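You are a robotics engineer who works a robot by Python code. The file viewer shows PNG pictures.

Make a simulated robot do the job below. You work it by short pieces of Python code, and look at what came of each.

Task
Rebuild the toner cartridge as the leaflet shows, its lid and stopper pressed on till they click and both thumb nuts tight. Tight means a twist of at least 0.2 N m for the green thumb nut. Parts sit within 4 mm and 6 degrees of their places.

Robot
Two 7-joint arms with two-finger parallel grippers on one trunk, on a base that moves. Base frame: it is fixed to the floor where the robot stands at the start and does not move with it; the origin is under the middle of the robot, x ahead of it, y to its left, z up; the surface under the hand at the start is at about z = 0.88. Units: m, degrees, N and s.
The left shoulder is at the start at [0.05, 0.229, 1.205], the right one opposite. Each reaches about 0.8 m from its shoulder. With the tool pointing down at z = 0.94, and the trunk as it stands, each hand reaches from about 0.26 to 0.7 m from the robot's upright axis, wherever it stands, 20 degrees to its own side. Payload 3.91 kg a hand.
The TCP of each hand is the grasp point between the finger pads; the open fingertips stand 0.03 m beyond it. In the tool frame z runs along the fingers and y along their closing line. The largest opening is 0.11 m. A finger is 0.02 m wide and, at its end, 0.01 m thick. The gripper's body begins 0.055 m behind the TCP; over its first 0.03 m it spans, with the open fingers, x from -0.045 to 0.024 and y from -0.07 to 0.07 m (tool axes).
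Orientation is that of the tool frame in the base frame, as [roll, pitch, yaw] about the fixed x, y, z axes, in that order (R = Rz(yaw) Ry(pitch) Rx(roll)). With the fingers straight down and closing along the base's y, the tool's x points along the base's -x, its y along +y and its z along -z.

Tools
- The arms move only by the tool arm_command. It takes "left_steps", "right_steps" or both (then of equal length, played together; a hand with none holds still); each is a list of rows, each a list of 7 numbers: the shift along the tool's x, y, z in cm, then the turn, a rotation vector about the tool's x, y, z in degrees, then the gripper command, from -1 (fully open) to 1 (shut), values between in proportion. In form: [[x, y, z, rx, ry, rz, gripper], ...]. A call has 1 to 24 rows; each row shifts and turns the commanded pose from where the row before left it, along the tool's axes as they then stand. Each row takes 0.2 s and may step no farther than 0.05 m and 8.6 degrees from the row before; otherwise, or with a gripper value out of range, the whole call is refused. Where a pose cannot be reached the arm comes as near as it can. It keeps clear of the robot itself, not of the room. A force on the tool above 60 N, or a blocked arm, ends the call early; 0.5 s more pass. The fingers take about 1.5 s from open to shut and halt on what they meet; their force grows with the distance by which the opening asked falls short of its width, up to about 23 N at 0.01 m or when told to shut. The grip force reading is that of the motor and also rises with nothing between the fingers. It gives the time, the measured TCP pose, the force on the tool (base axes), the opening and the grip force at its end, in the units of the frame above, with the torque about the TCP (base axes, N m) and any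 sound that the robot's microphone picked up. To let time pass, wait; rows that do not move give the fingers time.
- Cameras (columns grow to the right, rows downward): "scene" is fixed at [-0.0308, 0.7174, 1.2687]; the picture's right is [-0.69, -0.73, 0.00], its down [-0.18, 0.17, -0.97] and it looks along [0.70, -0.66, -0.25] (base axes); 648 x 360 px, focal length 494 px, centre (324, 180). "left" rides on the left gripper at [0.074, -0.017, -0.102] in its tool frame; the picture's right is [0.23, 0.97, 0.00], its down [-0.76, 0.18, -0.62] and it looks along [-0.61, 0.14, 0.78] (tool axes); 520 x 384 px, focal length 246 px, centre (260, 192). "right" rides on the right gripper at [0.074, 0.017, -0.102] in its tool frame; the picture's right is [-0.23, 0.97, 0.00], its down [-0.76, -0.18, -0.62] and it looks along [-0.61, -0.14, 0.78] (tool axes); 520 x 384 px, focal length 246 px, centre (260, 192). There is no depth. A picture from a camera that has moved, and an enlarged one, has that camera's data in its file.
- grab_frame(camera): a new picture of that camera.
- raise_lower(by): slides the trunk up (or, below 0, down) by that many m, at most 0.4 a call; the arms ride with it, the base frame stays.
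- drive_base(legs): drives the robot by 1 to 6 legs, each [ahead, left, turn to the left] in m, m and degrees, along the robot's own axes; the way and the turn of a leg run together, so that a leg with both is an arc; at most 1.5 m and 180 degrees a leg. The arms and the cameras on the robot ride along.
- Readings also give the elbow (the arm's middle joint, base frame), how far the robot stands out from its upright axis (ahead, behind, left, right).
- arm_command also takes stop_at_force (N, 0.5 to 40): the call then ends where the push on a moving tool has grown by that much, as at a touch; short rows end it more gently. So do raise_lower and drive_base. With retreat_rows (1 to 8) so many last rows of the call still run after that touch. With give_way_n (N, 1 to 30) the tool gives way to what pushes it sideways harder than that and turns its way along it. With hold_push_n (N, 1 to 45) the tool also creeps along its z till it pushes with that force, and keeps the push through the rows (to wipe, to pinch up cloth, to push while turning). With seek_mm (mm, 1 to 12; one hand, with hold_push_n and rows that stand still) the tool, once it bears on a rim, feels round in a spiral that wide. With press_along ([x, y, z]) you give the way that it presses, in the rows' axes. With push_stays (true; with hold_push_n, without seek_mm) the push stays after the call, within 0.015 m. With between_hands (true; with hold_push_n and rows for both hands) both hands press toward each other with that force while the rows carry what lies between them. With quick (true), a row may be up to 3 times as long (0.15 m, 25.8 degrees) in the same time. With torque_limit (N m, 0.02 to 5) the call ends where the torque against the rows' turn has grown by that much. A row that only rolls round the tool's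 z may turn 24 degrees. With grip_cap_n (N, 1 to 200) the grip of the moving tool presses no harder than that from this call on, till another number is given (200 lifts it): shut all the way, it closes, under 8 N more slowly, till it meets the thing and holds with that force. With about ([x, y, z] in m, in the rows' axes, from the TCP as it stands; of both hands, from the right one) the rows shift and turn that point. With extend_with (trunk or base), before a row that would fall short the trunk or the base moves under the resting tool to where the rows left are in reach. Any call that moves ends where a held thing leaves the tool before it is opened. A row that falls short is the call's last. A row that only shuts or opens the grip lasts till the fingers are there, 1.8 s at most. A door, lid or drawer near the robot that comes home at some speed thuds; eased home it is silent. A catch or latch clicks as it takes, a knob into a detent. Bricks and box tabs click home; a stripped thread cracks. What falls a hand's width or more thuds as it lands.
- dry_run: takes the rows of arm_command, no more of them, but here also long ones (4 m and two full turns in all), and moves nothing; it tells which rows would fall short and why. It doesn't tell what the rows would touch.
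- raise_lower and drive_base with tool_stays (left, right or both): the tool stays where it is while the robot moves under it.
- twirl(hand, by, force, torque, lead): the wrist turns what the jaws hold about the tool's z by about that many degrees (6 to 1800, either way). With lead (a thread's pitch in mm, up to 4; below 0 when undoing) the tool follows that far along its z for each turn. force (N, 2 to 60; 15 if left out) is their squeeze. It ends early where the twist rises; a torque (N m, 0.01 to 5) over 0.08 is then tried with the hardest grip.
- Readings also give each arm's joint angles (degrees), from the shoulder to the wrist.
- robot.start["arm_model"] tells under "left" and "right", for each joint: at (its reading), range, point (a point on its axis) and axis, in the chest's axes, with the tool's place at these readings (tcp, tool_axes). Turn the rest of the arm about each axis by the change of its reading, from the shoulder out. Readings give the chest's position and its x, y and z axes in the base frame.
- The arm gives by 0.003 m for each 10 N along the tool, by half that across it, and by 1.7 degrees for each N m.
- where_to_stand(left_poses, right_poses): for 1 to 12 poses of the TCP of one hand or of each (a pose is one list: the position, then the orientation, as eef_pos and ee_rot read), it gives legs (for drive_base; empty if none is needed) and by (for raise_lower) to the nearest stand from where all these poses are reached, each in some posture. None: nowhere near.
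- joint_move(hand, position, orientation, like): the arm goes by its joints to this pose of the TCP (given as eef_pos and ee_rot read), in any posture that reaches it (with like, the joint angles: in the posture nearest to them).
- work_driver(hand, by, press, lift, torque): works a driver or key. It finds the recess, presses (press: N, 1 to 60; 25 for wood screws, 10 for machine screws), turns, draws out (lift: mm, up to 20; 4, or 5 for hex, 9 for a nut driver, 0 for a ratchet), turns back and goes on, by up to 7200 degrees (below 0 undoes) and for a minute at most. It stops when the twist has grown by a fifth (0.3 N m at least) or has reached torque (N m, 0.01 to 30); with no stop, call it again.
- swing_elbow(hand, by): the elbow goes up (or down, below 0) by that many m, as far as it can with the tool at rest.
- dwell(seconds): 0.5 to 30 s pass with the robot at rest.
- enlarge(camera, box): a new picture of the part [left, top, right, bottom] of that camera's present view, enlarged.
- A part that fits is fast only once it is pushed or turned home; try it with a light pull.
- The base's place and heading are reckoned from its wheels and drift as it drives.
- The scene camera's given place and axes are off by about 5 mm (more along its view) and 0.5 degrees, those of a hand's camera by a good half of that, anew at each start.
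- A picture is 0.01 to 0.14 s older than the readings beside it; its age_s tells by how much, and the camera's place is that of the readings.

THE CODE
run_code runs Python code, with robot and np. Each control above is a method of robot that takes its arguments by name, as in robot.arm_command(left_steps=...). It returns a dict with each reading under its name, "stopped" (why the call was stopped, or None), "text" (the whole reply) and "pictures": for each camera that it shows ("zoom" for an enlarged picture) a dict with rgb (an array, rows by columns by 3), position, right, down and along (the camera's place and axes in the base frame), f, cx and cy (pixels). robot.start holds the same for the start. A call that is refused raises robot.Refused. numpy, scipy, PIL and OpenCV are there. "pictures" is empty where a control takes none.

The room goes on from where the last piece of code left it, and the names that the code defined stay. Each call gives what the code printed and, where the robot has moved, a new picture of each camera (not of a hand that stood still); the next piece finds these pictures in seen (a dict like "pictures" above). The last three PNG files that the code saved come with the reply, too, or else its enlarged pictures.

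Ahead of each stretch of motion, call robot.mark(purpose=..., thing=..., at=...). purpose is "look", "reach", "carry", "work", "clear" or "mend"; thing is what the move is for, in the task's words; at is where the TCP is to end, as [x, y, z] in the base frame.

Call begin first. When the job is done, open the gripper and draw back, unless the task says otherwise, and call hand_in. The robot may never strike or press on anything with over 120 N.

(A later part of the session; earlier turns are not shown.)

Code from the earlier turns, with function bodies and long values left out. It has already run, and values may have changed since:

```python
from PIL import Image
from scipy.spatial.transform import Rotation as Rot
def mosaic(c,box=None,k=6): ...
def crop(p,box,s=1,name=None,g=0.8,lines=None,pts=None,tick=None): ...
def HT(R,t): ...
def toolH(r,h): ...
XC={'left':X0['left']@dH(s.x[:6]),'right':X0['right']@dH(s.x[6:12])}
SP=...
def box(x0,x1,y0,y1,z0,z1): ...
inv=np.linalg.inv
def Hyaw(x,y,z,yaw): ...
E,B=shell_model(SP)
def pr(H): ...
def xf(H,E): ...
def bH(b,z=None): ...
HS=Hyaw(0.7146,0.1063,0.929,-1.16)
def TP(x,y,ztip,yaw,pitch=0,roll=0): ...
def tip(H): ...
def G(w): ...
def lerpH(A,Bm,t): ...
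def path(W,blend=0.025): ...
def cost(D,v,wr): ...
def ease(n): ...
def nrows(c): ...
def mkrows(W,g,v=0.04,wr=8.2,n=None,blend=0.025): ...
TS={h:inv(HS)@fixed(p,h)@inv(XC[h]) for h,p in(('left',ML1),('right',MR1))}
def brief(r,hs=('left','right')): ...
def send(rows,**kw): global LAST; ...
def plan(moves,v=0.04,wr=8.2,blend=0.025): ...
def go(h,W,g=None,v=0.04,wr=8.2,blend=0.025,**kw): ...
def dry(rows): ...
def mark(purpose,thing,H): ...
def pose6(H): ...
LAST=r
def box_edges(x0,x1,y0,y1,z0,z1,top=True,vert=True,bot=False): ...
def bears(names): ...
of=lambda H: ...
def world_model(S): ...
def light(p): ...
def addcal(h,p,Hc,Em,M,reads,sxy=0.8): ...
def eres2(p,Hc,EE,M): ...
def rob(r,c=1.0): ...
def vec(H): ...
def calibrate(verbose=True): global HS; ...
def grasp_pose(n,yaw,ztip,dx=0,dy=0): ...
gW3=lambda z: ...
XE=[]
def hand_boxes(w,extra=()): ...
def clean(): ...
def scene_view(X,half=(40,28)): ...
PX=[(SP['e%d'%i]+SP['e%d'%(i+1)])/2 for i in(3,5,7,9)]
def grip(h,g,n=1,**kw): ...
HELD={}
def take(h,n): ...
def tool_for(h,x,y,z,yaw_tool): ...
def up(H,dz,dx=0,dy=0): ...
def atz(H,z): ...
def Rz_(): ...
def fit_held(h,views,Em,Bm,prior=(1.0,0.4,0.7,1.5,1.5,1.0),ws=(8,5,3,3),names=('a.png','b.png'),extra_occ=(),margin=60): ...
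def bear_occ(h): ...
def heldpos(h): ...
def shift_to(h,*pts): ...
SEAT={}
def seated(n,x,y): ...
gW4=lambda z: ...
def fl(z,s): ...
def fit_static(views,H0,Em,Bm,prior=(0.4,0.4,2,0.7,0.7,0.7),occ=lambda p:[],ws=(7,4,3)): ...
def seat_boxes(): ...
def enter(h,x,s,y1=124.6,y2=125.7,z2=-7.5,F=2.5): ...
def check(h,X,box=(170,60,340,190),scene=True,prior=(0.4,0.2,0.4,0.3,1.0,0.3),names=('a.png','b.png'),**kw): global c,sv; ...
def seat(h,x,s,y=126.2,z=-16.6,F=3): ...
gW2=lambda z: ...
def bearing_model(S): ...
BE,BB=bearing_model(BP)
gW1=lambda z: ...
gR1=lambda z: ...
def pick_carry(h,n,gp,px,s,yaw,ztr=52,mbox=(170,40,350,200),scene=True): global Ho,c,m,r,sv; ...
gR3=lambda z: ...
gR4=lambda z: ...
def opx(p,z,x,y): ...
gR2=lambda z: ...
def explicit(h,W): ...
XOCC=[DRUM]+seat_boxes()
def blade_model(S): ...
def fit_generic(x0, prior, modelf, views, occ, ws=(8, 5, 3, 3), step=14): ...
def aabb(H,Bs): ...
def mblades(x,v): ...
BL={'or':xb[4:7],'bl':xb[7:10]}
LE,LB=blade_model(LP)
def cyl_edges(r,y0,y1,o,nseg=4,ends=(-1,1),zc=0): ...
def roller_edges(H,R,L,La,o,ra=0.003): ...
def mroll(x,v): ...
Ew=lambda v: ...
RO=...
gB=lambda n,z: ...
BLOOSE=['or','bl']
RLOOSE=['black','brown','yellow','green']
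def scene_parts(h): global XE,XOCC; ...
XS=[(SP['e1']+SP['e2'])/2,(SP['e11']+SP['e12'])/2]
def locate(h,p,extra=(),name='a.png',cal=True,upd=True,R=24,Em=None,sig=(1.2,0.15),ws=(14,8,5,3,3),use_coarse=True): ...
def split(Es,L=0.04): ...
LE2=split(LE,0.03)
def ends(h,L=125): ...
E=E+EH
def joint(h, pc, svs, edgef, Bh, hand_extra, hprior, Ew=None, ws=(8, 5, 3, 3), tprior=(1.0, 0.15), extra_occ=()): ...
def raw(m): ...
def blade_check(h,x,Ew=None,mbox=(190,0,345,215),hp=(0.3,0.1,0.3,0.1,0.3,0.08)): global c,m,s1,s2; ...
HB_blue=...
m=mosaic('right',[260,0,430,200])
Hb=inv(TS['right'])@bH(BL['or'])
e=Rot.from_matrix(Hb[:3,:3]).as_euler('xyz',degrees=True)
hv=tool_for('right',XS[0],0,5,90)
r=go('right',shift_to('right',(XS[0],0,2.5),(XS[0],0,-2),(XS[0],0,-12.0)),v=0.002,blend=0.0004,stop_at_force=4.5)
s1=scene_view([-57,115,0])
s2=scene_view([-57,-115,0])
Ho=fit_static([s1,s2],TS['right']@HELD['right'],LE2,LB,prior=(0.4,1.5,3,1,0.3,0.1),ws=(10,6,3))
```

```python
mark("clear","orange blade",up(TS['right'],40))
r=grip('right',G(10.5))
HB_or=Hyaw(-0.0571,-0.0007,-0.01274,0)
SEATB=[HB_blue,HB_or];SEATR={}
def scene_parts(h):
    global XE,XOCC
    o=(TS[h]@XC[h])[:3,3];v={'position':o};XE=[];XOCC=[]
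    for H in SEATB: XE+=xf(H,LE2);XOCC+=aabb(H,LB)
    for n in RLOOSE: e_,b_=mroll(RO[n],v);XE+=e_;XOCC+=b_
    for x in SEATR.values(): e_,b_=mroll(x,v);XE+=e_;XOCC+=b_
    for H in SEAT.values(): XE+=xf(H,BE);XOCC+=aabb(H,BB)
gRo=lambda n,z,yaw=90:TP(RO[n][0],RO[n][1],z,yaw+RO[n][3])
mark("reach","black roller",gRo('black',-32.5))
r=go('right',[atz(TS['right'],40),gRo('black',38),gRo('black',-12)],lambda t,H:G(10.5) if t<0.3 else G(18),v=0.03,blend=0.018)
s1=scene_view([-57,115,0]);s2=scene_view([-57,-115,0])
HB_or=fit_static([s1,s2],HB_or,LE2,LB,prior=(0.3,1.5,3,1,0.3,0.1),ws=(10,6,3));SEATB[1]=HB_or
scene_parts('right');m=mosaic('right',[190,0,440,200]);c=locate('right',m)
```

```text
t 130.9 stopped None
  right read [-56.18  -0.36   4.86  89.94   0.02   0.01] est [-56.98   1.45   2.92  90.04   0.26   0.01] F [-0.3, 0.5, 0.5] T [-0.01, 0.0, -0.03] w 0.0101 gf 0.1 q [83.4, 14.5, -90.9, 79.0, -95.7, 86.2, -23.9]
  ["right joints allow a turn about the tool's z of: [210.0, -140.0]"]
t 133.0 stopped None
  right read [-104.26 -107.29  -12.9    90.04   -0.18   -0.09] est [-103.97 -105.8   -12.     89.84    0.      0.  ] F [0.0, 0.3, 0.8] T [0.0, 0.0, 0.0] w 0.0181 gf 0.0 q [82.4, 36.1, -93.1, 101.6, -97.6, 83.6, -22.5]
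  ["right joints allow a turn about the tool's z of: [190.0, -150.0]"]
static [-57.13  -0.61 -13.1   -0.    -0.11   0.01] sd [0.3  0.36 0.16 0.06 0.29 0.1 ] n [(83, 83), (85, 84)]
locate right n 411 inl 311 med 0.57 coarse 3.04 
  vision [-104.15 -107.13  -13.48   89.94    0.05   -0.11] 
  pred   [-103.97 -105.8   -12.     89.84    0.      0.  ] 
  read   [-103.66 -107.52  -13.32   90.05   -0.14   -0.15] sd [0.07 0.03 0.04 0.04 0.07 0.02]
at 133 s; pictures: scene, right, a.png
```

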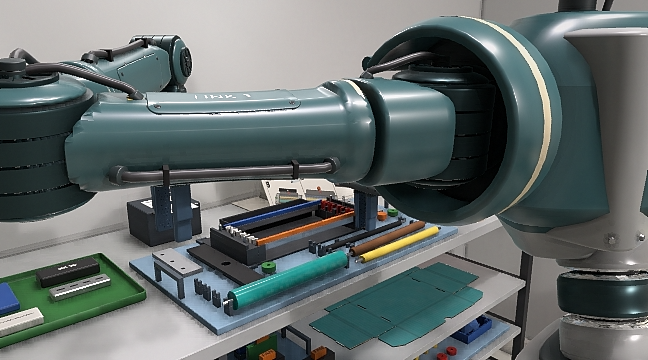

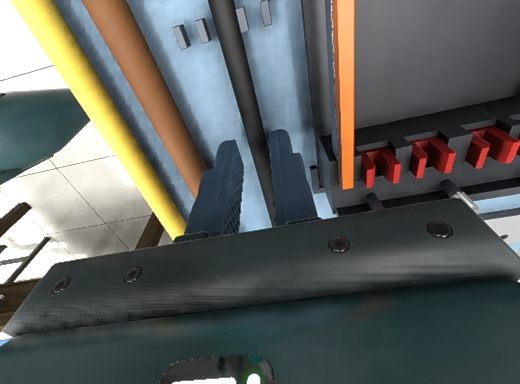

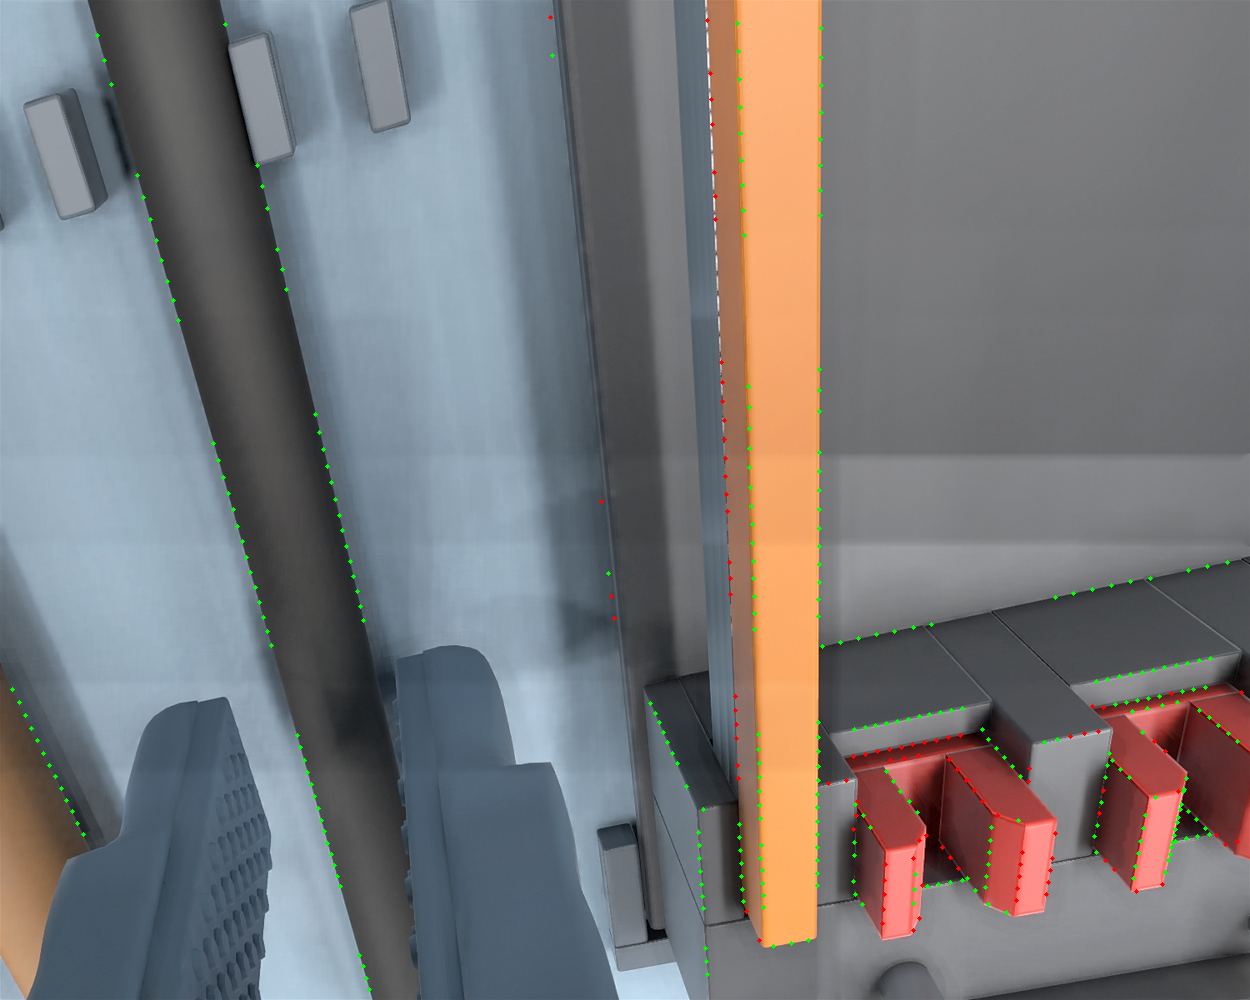

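```python
def take_roller(h,n):
    x=RO[n];Hb=inv(TS[h])@Hyaw(x[0]/1000,x[1]/1000,x[2]/1000,x[3]);print('as seen',pr(Hb))
    Hb[1,3]=0;e=Rot.from_matrix(Hb[:3,:3]).as_euler('xyz',degrees=True);Hb[:3,:3]=Rot.from_euler('xyz',[e[0],0,np.round(e[2]/90)*90],degrees=True).as_matrix();HELD[h]=Hb
def roller_target(h,x,y,z,th): return HT(Rot.from_euler('y',th,degrees=True).as_matrix(),np.array([x,y,z])/1000)@inv(HELD[h])
def rocc(R): return [box(-140,140,-R-1,R+1,27.5-R-2,27.5+R+2)]
def roller_check(h,n,x,mbox=(130,0,400,215),hp=(0.5,0.2,0.7,0.01,0.6,0.15)):
    global c,s1,s2,m
    R,L,La=RO[n][4]/1000,0.2255,0.2586
    scene_parts(h);m=raw(mosaic(h,list(mbox)));s1=scene_view([x,115,8]);s2=scene_view([x,-115,8])
    ef=lambda Ho,p:roller_edges(Ho,R,L,La,p['position'])
    k=R*600
    c=joint(h,m,[s1,s2],ef,[box(-k,k,-112,112,-k,k)],rocc(R*1000),hp,ws=(14,8,5,3,3),extra_occ=XOCC);Ho=TS[h]@HELD[h]
    print('ends',ends(h))
    ims=[crop(s,[100,50,380,286],2.3,lines=ef(Ho,s),g=0.6) for s in(s1,s2)];Image.fromarray(np.hstack(ims)).save('a.png')
    crop(c,[0,0,c['rgb'].shape[1],1200],0.75,'b.png',lines=[e for e in ef(Ho,c) if (e[0]-c['position'])@c['along']>0.03 and (e[1]-c['position'])@c['along']>0.03]+[(*e,(255,0,0)) for e in E+XE if (e[0]-c['position'])@c['along']>0.03 and (e[1]-c['position'])@c['along']>0.03],g=0.6)
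r=go('right',[gRo('black',-20),gRo('black',-32.6)],v=0.006,blend=0.003,stop_at_force=4)
assert not r['stopped']
r=grip('right',1.0)
RLOOSE.remove('black');scene_parts('right')
m=mosaic('right',[300,40,470,200]);c=locate('right',m,rocc(6),name=None,cal=False)
take_roller('right','black')
hv=roller_target('right',PX[0],0,14,20)
mark("carry","black roller",roller_target('right',PX[0],0,6,20))
rows=plan({'right':([atz(TS['right'],0),atz(TS['right'],46),up(hv,32),hv],1.0)},v=0.03,blend=0.018);dry(rows)
r=send(rows)
roller_check('right','black',PX[0])
```

```text
t 134.5 stopped None
  right read [-103.81 -105.09  -30.2    90.04   -0.18   -0.09] est [-103.97 -105.8   -32.6    89.84    0.      0.  ] F [0.5, 0.1, 0.1] T [-0.04, 0.02, 0.0] w 0.0181 gf 0.1 q [80.4, 35.4, -94.1, 100.6, -99.6, 81.8, -22.4]
  ["right joints allow a turn about the tool's z of: [210.0, -150.0]"]
t 135.0 stopped None
  right read [-104.8  -105.81  -31.2    90.04   -0.18   -0.09] est [-103.97 -105.8   -32.6    89.84    0.      0.  ] F [0.4, 1.0, 0.8] T [0.0, 0.0, -0.01] w 0.0111 gf 22.5 q [80.5, 35.4, -94.1, 100.7, -99.5, 81.9, -22.4]
  ["right joints allow a turn about the tool's z of: [210.0, -150.0]"]
locate right n 220 inl 153 med 0.95 coarse 2.98 
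  vision [-104.28 -104.81  -32.68   89.96    0.02   -0.11] 
  pred   [-103.97 -105.8   -32.6    89.84    0.      0.  ] 
  read   [-104.41 -105.07  -32.27   90.     -0.15   -0.15] sd [0.15 0.06 0.17 0.07 0.1  0.04]
as seen [ -0.99   0.31  27.51 179.89   0.02  90.12]
9 rows: every row is in reach
t 137.3 stopped None
  right read [-39.69   0.03  13.07  89.94  19.52  -0.29] est [-39.97   1.    11.66  89.96  20.    -0.1 ] F [0.5, -0.5, -1.1] T [0.0, 0.01, 0.04] w 0.011 gf 23.0 q [83.5, 1.8, -89.0, 45.5, -81.1, 99.5, -44.3]
  ["right joints allow a turn about the tool's z of: [220.0, -120.0]"]
joint tool [-40.28   1.39  11.82  90.06  19.72  -0.3 ] read [-40.51   0.11  12.38  89.97  19.6   -0.36] 
 held dv [-0.54 -0.06 -0.22 -0.   -0.02  0.15] in shell [-39.42  -0.16  14.39   0.13  19.72   0.01] inl [(242, 221), (63, 63), (49, 47), (43, 42)]
ends [[ -39.34  124.84   14.67]
 [ -39.51 -125.16   14.11]]
at 137 s; pictures: scene, right, a.png, b.png
```

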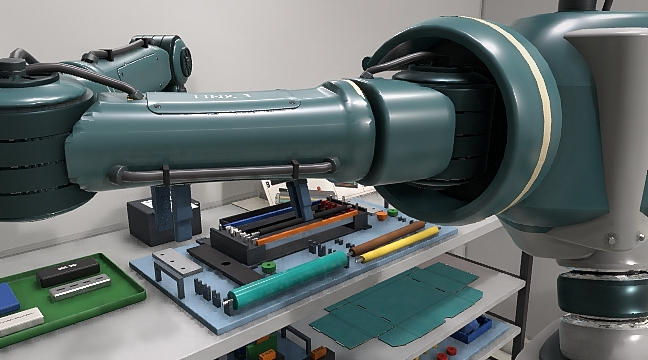

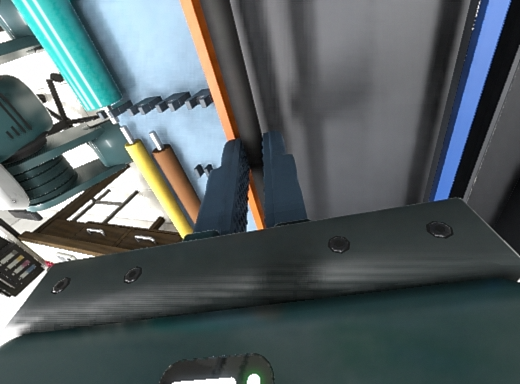

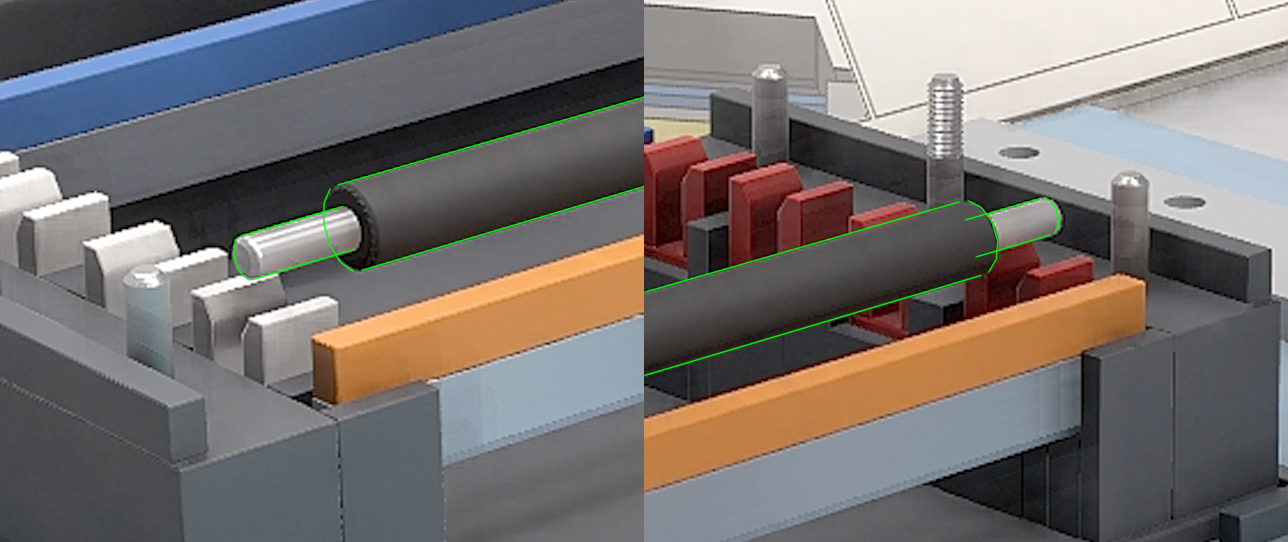

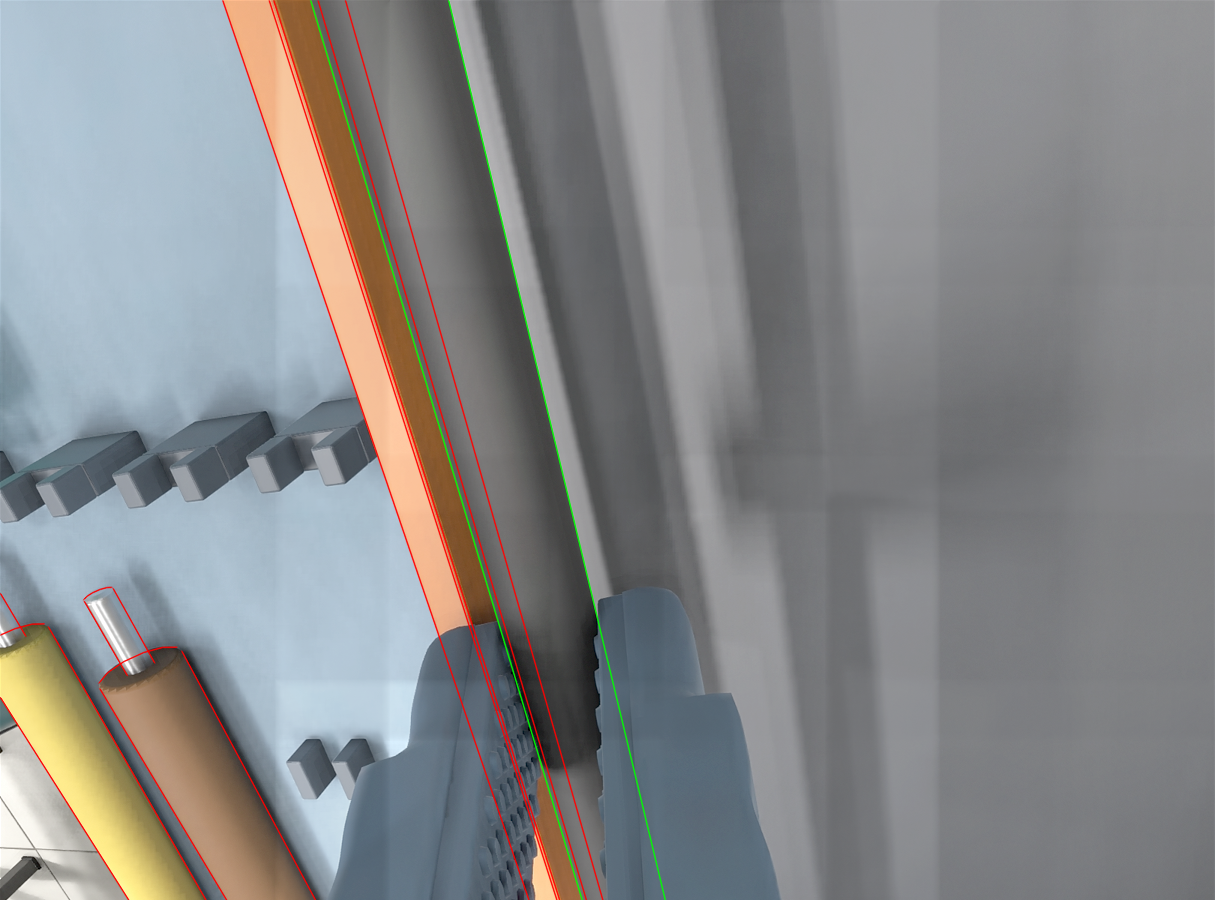

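```python
r=go('right',shift_to('right',(PX[0],0,7.3)),v=0.002,stop_at_force=3.5)
def roller_static(n,x,z=-5.5,show_=True):
    global s1,s2
    s1=scene_view([x,115,0]);s2=scene_view([x,-115,0]);R=RO[n][4]
    def mf(p,v): 
        H=HT(Rot.from_euler('xz',[p[3],p[4]],degrees=True).as_matrix(),np.array(p[:3])/1000);k=R*0.6
        return roller_edges(H,R/1000,0.2255,0.2586,v['position']),[box(p[0]-k,p[0]+k,-112,112,p[2]-k,p[2]+k)]
    scene_parts('right')
    p=fit_generic([x,0,z,0,0],[0.4,2,4,1.5,0.2],mf,[(s1,None),(s2,None)],B+XOCC+[box(v[0]-v[4],v[0]+v[4],-112,112,v[2]-v[4]*0.7,v[2]+v[4]*0.7) for v in SEATR.values()],ws=(12,7,4,3),step=8)
    if show_: Image.fromarray(np.hstack([crop(s,[100,50,380,286],2.3,lines=mf(p,s)[0],g=0.6) for s in(s1,s2)])).save('b.png')
    return np.array([p[0],p[1],p[2],p[4],R,225.5,258.6])
mark("clear","black roller",up(TS['right'],40))
r=grip('right',G(15.5))
xr=roller_static('black',PX[0])
```

```text
t 138.8 stopped None
  right read [-40.44  -0.2    6.59  90.04  19.62  -0.29] est [-39.97   1.54   4.73  90.06  19.72  -0.3 ] F [0.2, 0.4, 0.0] T [0.01, -0.02, 0.01] w 0.011 gf 22.7 q [82.9, 1.6, -89.3, 44.8, -81.4, 99.0, -44.9]
  ["right joints allow a turn about the tool's z of: [220.0, -120.0]"]
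t 139.3 stopped None
  right read [-40.54  -0.04   6.89  89.94  19.62  -0.39] est [-39.97   1.54   4.73  90.06  19.72  -0.3 ] F [-0.6, 0.3, 0.4] T [0.02, -0.01, -0.01] w 0.015 gf 0.1 q [82.9, 1.6, -89.3, 44.8, -81.4, 99.0, -44.9]
  ["right joints allow a turn about the tool's z of: [220.0, -120.0]"]
[-39.16  -1.58  -5.79   0.02   0.01] 
 sd [0.39 0.68 0.2  0.11 0.18] [(19, 19), (20, 20)]
at 139 s; pictures: scene, right, b.png
```

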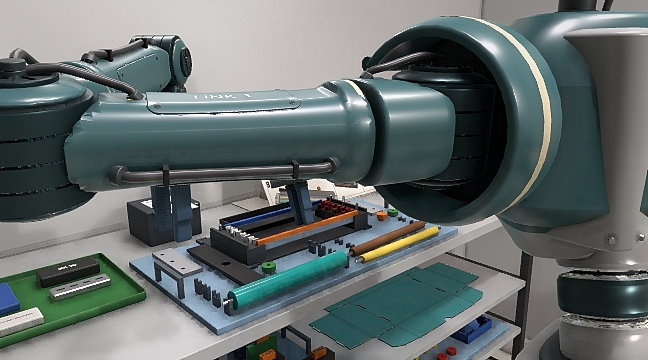

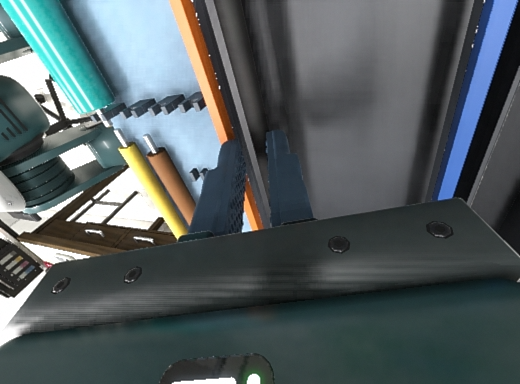

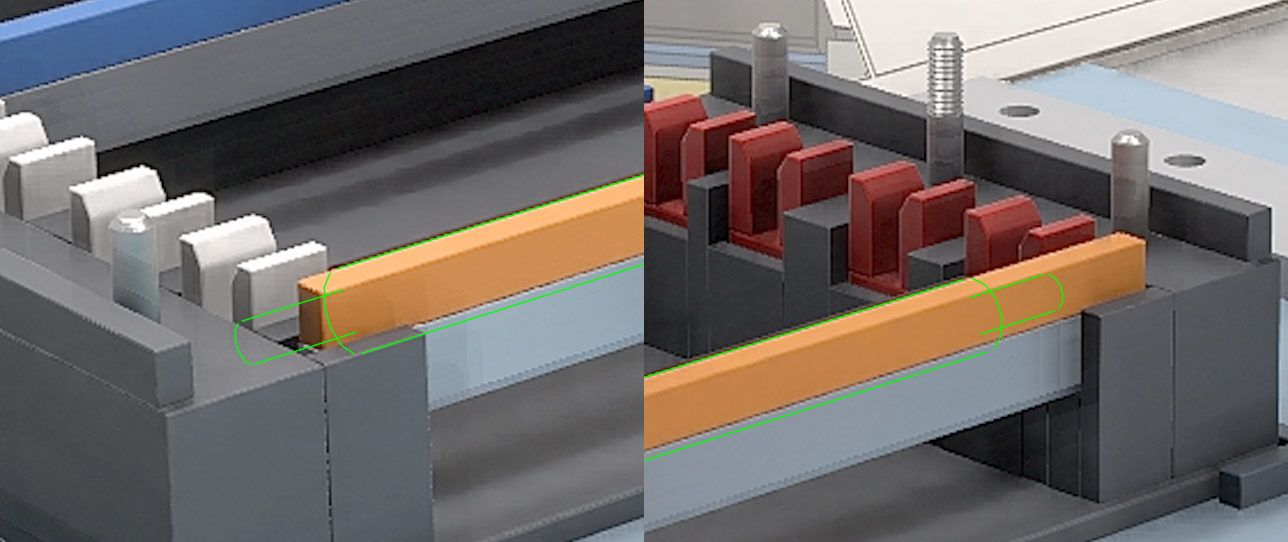

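```python
SEATR['black']=np.array([PX[0],0,-5.5,0,6,225.5,258.6])
TS['left']=inv(HS)@toolH(LAST,'left');print(tip(TS['left']))
waitR=TP(-188,-225,60,90)
mark("reach","green drum",gRo('green',-20,270))
outR=TS['right'].copy();outR[:3,3]-=outR[:3,2]*0.045
rows=plan({'right':([outR,up(lerpH(outR,waitR,0.4),20),waitR],lambda t,H:G(15.5) if t<0.3 else G(22)),'left':([gRo('green',60,270),gRo('green',8,270)],G(38))},v=0.035,blend=0.025);dry(rows)
r=send(rows)
scene_parts('left');m=mosaic('left',[40,0,400,200]);c=locate('left',m)
```

```text
[-177.49  339.36  110.22  269.94    0.28   -0.11]
11 rows: every row is in reach
t 142.1 stopped None
  right read [-187.9  -226.02   62.66   89.64    0.22    0.21] est [-188. -225.   60.   90.   -0.    0.] F [0.2, 0.7, -0.5] T [0.02, -0.01, 0.0] w 0.0219 gf 0.0 q [86.1, 64.2, -85.1, 125.8, -90.5, 92.4, -27.0]
  left read [-178.62  146.03    8.77  270.04    0.18    0.19] est [-177.95  145.45    8.    269.94    0.      0.  ] F [-0.1, -0.4, -0.3] T [0.0, -0.02, -0.04] w 0.0377 gf 0.0 q [81.3, 40.0, -90.3, 117.8, 81.1, -88.1, 166.8]
  ["left joints allow a turn about the tool's z of: [340.0, 0.0]", "right joints allow a turn about the tool's z of: [190.0, -140.0]"]
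locate left n 137 inl 132 med 0.49 coarse 4.1 
  vision [-179.73  146.17    6.61  270.06    0.57    0.21] 
  pred   [-177.95  145.45    8.    269.94    0.      0.  ] 
  read   [-178.57  146.11    7.23  270.05    0.23    0.21] sd [0.11 0.11 0.14 0.1  0.1  0.03]
at 142 s; pictures: scene, right, left, a.png
```

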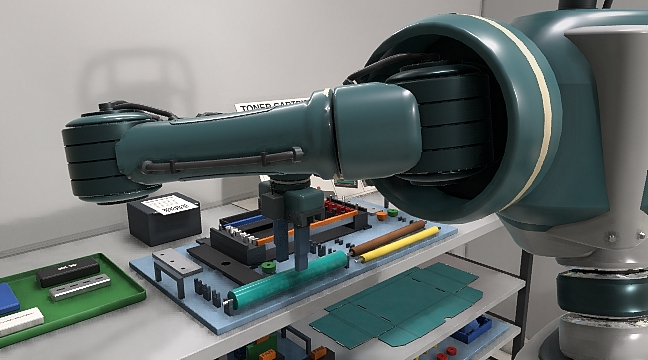

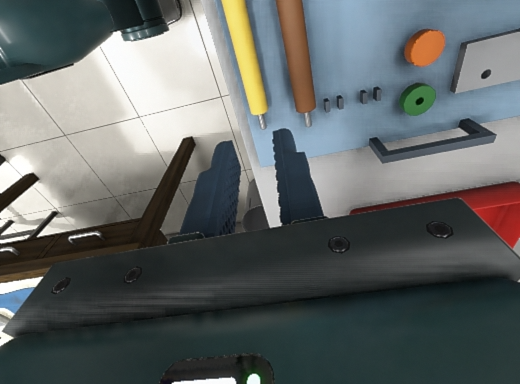

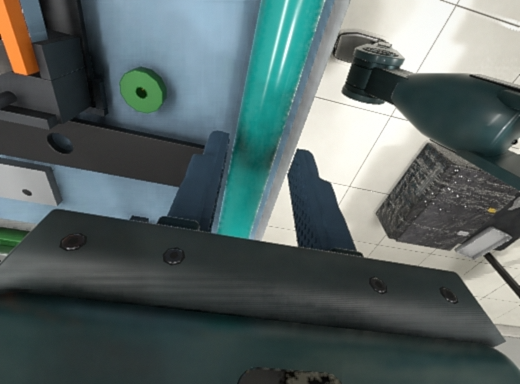

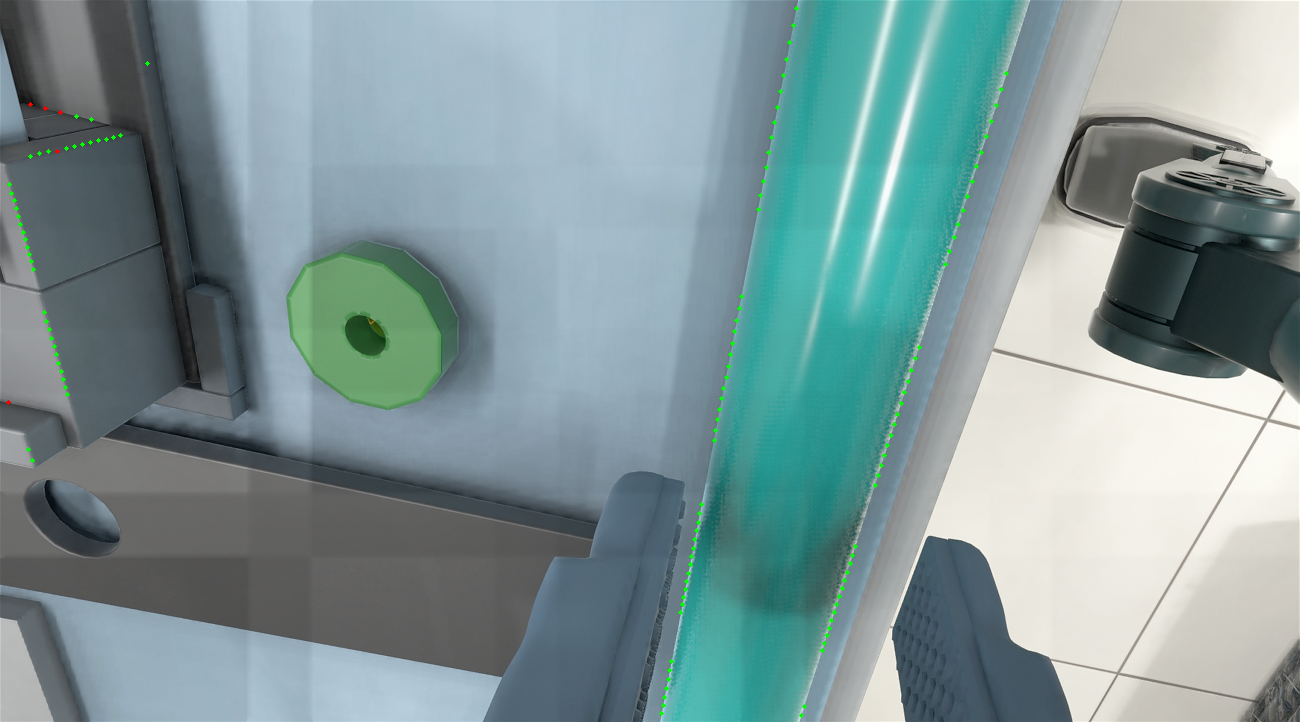

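```python
CLn=c
r=go('left',[gRo('green',-6,270),gRo('green',-20.6,270)],v=0.008,blend=0.003,stop_at_force=4)
assert not r['stopped']
r=grip('left',1.0)
RLOOSE.remove('green');scene_parts('left')
m=mosaic('left',[0,20,170,170]);c=locate('left',m,rocc(15),name=None,cal=False)
take_roller('left','green')
hv=roller_target('left',PX[1],0,14,10)
mark("carry","green drum",roller_target('left',PX[1],0,0,10))
rows=plan({'left':([atz(TS['left'],10),atz(TS['left'],56),up(hv,44),hv],1.0)},v=0.03,blend=0.018);dry(rows)
```

```text
t 143.7 stopped None
  left read [-176.8   146.17  -18.83  270.04   -0.52    0.19] est [-177.95  145.45  -20.6   269.94    0.      0.  ] F [0.0, 0.6, 0.6] T [-0.01, 0.03, -0.01] w 0.0377 gf 0.0 q [79.9, 39.3, -93.6, 115.8, 79.0, -84.7, 166.1]
  ["left joints allow a turn about the tool's z of: [340.0, -10.0]"]
t 144.2 stopped None
  left read [-176.8   146.27  -18.93  270.04   -0.52    0.19] est [-177.95  145.45  -20.6   269.94    0.      0.  ] F [0.3, 0.6, -0.6] T [-0.03, 0.03, 0.0] w 0.0286 gf 22.9 q [79.9, 39.3, -93.6, 115.8, 79.0, -84.7, 166.1]
  ["left joints allow a turn about the tool's z of: [340.0, -10.0]"]
locate left n 45 inl 40 med 0.38 coarse 5.57 
  vision [-177.76  145.31  -20.68  270.14   -0.51    0.19] 
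  pred   [-177.95  145.45  -20.6   269.94    0.      0.  ] 
  read   [-177.31  146.39  -20.04  270.07   -0.47    0.23] sd [0.26 0.31 0.4  0.13 0.1  0.1 ]
as seen [ -0.15   0.22  26.23 179.81   0.51 -89.8 ]
13 rows: every row is in reach
at 144 s; pictures: scene, left, 860_zoom.png, 861_zoom.png, 862_zoom.png
```

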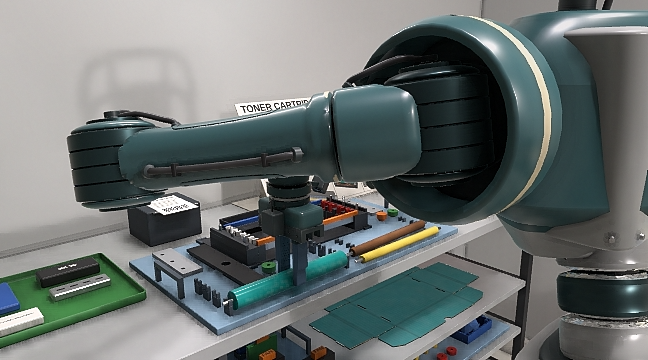

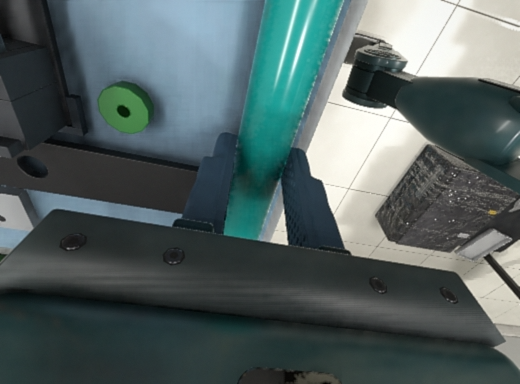

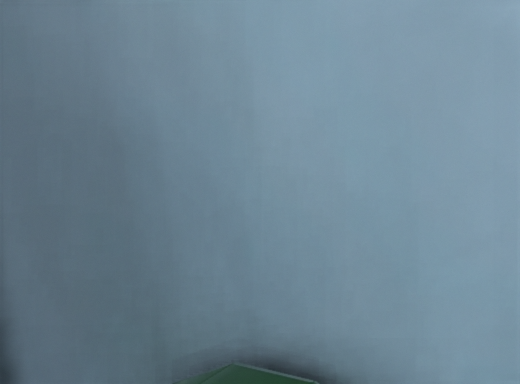

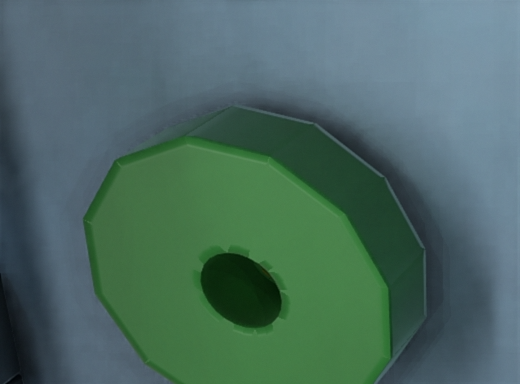

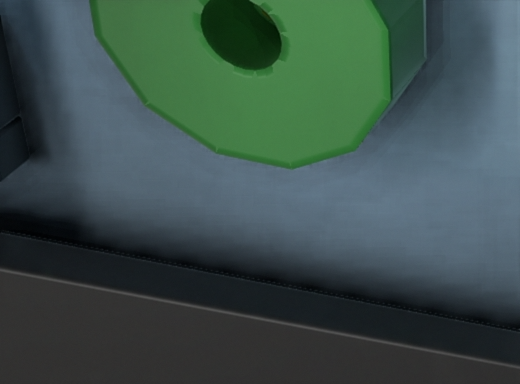

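```python
T=TS['left'].copy()
for row in rows['left']:
    T=T@HT(Rot.from_rotvec(np.radians(row[3:6])).as_matrix(),np.array(row[:3])/100)
    print(tip(T),((T@HELD['left'])[:3,3]*1000).round(1),row[6])
print(tip(hv))
assert np.allclose(T[:3,3],hv[:3,3],atol=1e-3)
mark('carry','green drum',hv)
r=send(rows)
```

```text
[-177.76  145.31   -7.89  270.14   -0.51    0.19] [-177.7  145.5   -4.1] 1.0
[-177.76  145.31   17.7   270.14   -0.51    0.19] [-177.7  145.5   21.5] 1.0
[-176.95  144.59   45.73  270.14   -0.56    0.19] [-176.9  144.7   49.5] 1.0
[-159.47  129.09   55.77  270.12   -1.57    0.2 ] [-159.4  129.2   59.5] 1.0
[-138.77  110.73   55.52  270.1    -2.77    0.2 ] [-138.6  110.9   59.3] 1.0
[-118.07   92.37   55.28  270.08   -3.96    0.2 ] [-117.8   92.5   59. ] 1.0
[-97.36  74.01  55.06 270.06  -5.16   0.2 ] [-97.   74.2  58.8] 1.0
[-76.66  55.65  54.85 270.03  -6.36   0.2 ] [-76.2  55.8  58.6] 1.0
[-55.95  37.29  54.65 270.01  -7.56   0.19] [-55.5  37.4  58.4] 1.0
[-35.24  18.94  54.46 269.99  -8.76   0.19] [-34.7  19.1  58.2] 1.0
[-15.98   1.86  48.07 269.97  -9.87   0.19] [-15.3   2.   51.8] 1.0
[-13.72  -0.14  23.08 269.97 -10.     0.19] [-13.1  -0.   26.8] 1.0
[-13.72  -0.14  10.29 269.97 -10.     0.19] [-13.1  -0.   14. ] 1.0
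[-13.72  -0.14  10.29 269.97 -10.     0.19]
t 147.2 stopped None
  left read [-14.22  -1.24  11.81 269.74 -10.12  -0.11] est [-13.72  -0.14  10.29 269.97 -10.     0.19] F [1.2, -0.3, -1.3] T [0.0, -0.04, 0.04] w 0.0288 gf 23.3 q [84.2, -7.0, -88.2, 38.0, 91.5, -94.3, 133.5]
  ["left joints allow a turn about the tool's z of: [300.0, -40.0]"]
at 147 s; pictures: scene, left
```

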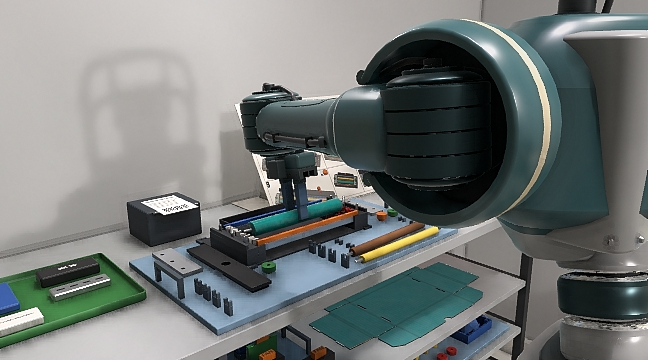

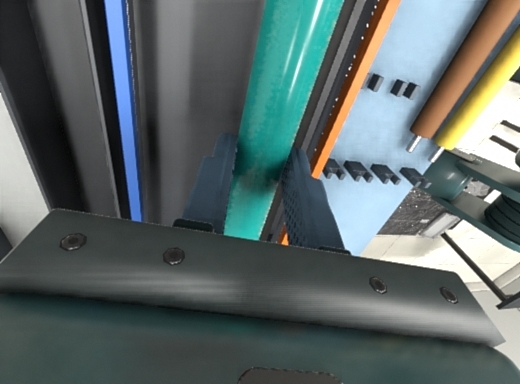

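```python
roller_check('left','green',PX[1])
```

```text
joint tool [-14.23  -0.57  10.54 269.83 -10.23  -0.18] read [-13.82  -0.51  10.06 269.71 -10.09  -0.15] 
 held dv [ 0.56  0.   -0.24  0.   -0.21  0.16] in shell [-13.52  -0.97  14.49  -0.19  10.23  -0.36] inl [(242, 206), (70, 68), (46, 39), (39, 39)]
ends [[ -12.81  124.03   14.09]
 [ -14.23 -125.96   14.89]]
at 147 s; pictures: a.png, b.png
```

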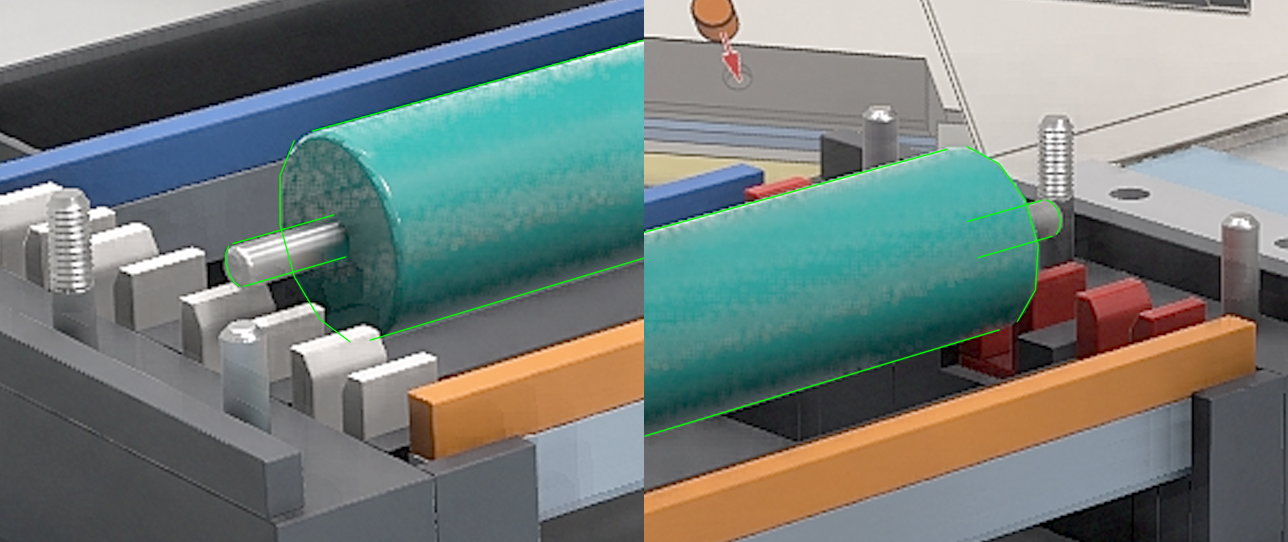

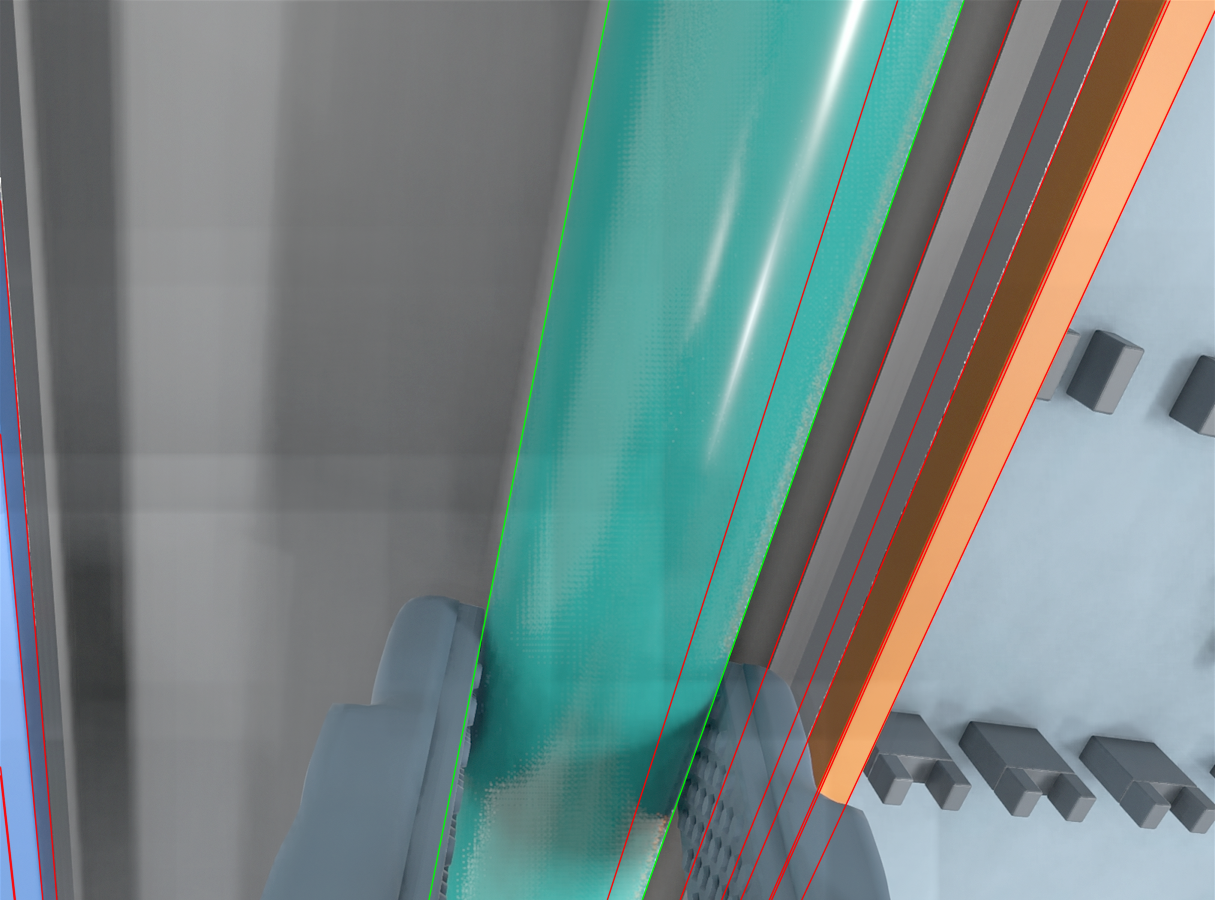

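```python
print(SP)
W=[roller_target('left',PX[1],0,12.5,10),roller_target('left',PX[1],0,0.5,10)]
mark('carry','green drum',W[-1])
r=go('left',W,v=0.003,blend=0.001,stop_at_force=4)
print(ends('left'))
```

```text
{'e0': np.float64(-64.9935130687181), 'e1': np.float64(-60.43409380609521), 'e2': np.float64(-53.650921442136934), 'e3': np.float64(-48.0713820168069), 'e4': np.float64(-30.16290848960312), 'e5': np.float64(-22.01540584585912), 'e6': np.float64(-4.119334650560594), 'e7': np.float64(7.055952268884434), 'e8': np.float64(24.93661520690588), 'e9': np.float64(30.105841688169853), 'e10': np.float64(48.00075644983202), 'e11': np.float64(53.773039035431516), 'e12': np.float64(60.442124241977325), 'e13': np.float64(64.99317920736627), 'yi': 116.29950000000001, 'yt': np.float64(119.6444884433461), 'yb': np.float64(132.63675154296115), 'r0': np.float64(151.4688429278793), 'r1': np.float64(157.12826356925814), 'rz': np.float64(7.997269430159703), 'rx0': np.float64(-62.980347460125664), 'rx1': np.float64(62.98678580058777), 'zt': np.float64(-10.06893035247294), 'zf': np.float64(-30.92128200520656), 'zp': -17.0, 'hx0': np.float64(68.07640646945374), 'hx1': np.float64(108.08575490890536), 'hy': np.float64(110.03765143311124), 'hz': np.float64(4.118139520794506), 'ht': 2.0, 'fx0': np.float64(-67.90724758478957)}
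t 148.8 stopped None
  left read [-12.89  -0.01  -2.42 270.14  -9.82   0.19] est [-13.76   0.4   -3.45 270.16 -10.     0.01] F [-0.5, -0.4, -0.5] T [0.01, -0.02, -0.05] w 0.0288 gf 23.5 q [83.0, -7.3, -88.6, 37.3, 90.5, -93.0, 133.5]
  ["left joints allow a turn about the tool's z of: [300.0, -40.0]"]
[[ -13.07  125.      0.5 ]
 [ -13.07 -125.      0.5 ]]
at 149 s; pictures: scene, left
```

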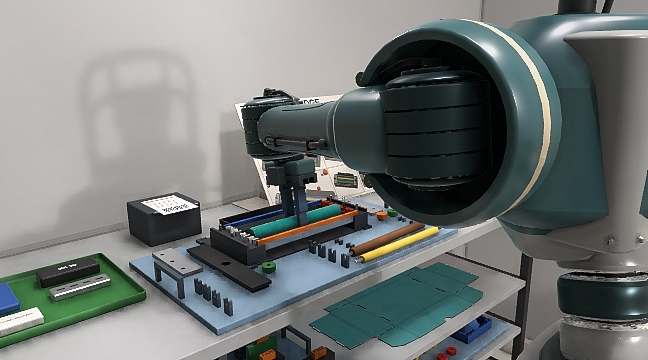

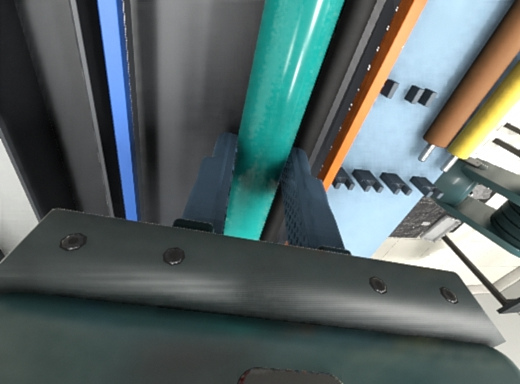

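```python
print(r['text'])
roller_check('left','green',PX[1])
```

```text
t: 148.8
left_eef_pos: [0.7099, 0.1061, 0.9529]
left_ee_rot: [170.2, 0.2, -91.0]
left_ft_force: [-0.5, -0.4, -0.5]
left_ft_torque: [0.01, -0.02, -0.05]
left_grip_width: 0.0288
left_gripper_force: 23.5
left_joint angles: [83.0, -7.3, -88.6, 37.3, 90.5, -93.0, 133.5]
left_elbow: [0.5154, 0.3003, 1.1643]
right_eef_pos: [0.5254, -0.1162, 1.0182]
right_ee_rot: [-179.9, 0.2, 88.5]
right_ft_force: [-0.4, 0.0, -0.5]
right_ft_torque: [-0.01, 0.04, -0.01]
right_grip_width: 0.0219
right_gripper_force: 0.1
right_joint angles: [88.2, 64.3, -86.6, 125.8, -89.6, 92.1, -26.9]
right_elbow: [0.3647, -0.3683, 1.1986]
left joints allow a turn about the tool's z of: [300.0, -40.0]
trunk travel left (down, up): [-0.424, 0.079]
robot x, y, heading: [0.16, 0.1294, 0.4]
stands out: [0.633, 0.295, 0.295, 0.561]
chest position: [0.162, 0.1301, 1.2012]
chest axes: [[1.0, 0.0027, 0.0], [-0.0027, 1.0, 0.0], [0.0, 0.0, 1.0]]
joint tool [-13.02   0.62  -2.95 270.28  -9.88   0.19] read [-12.66   0.38  -2.63 270.22  -9.76   0.2 ] 
 held dv [ 0.04  0.01 -0.01 -0.    0.13 -0.05] in shell [-12.34   0.17   1.02   0.07   9.88   0.2 ] inl [(217, 162), (70, 68), (21, 21), (20, 19)]
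ends [[ -12.75  125.17    1.17]
 [ -11.93 -124.83    0.87]]
at 149 s; pictures: a.png, b.png
```

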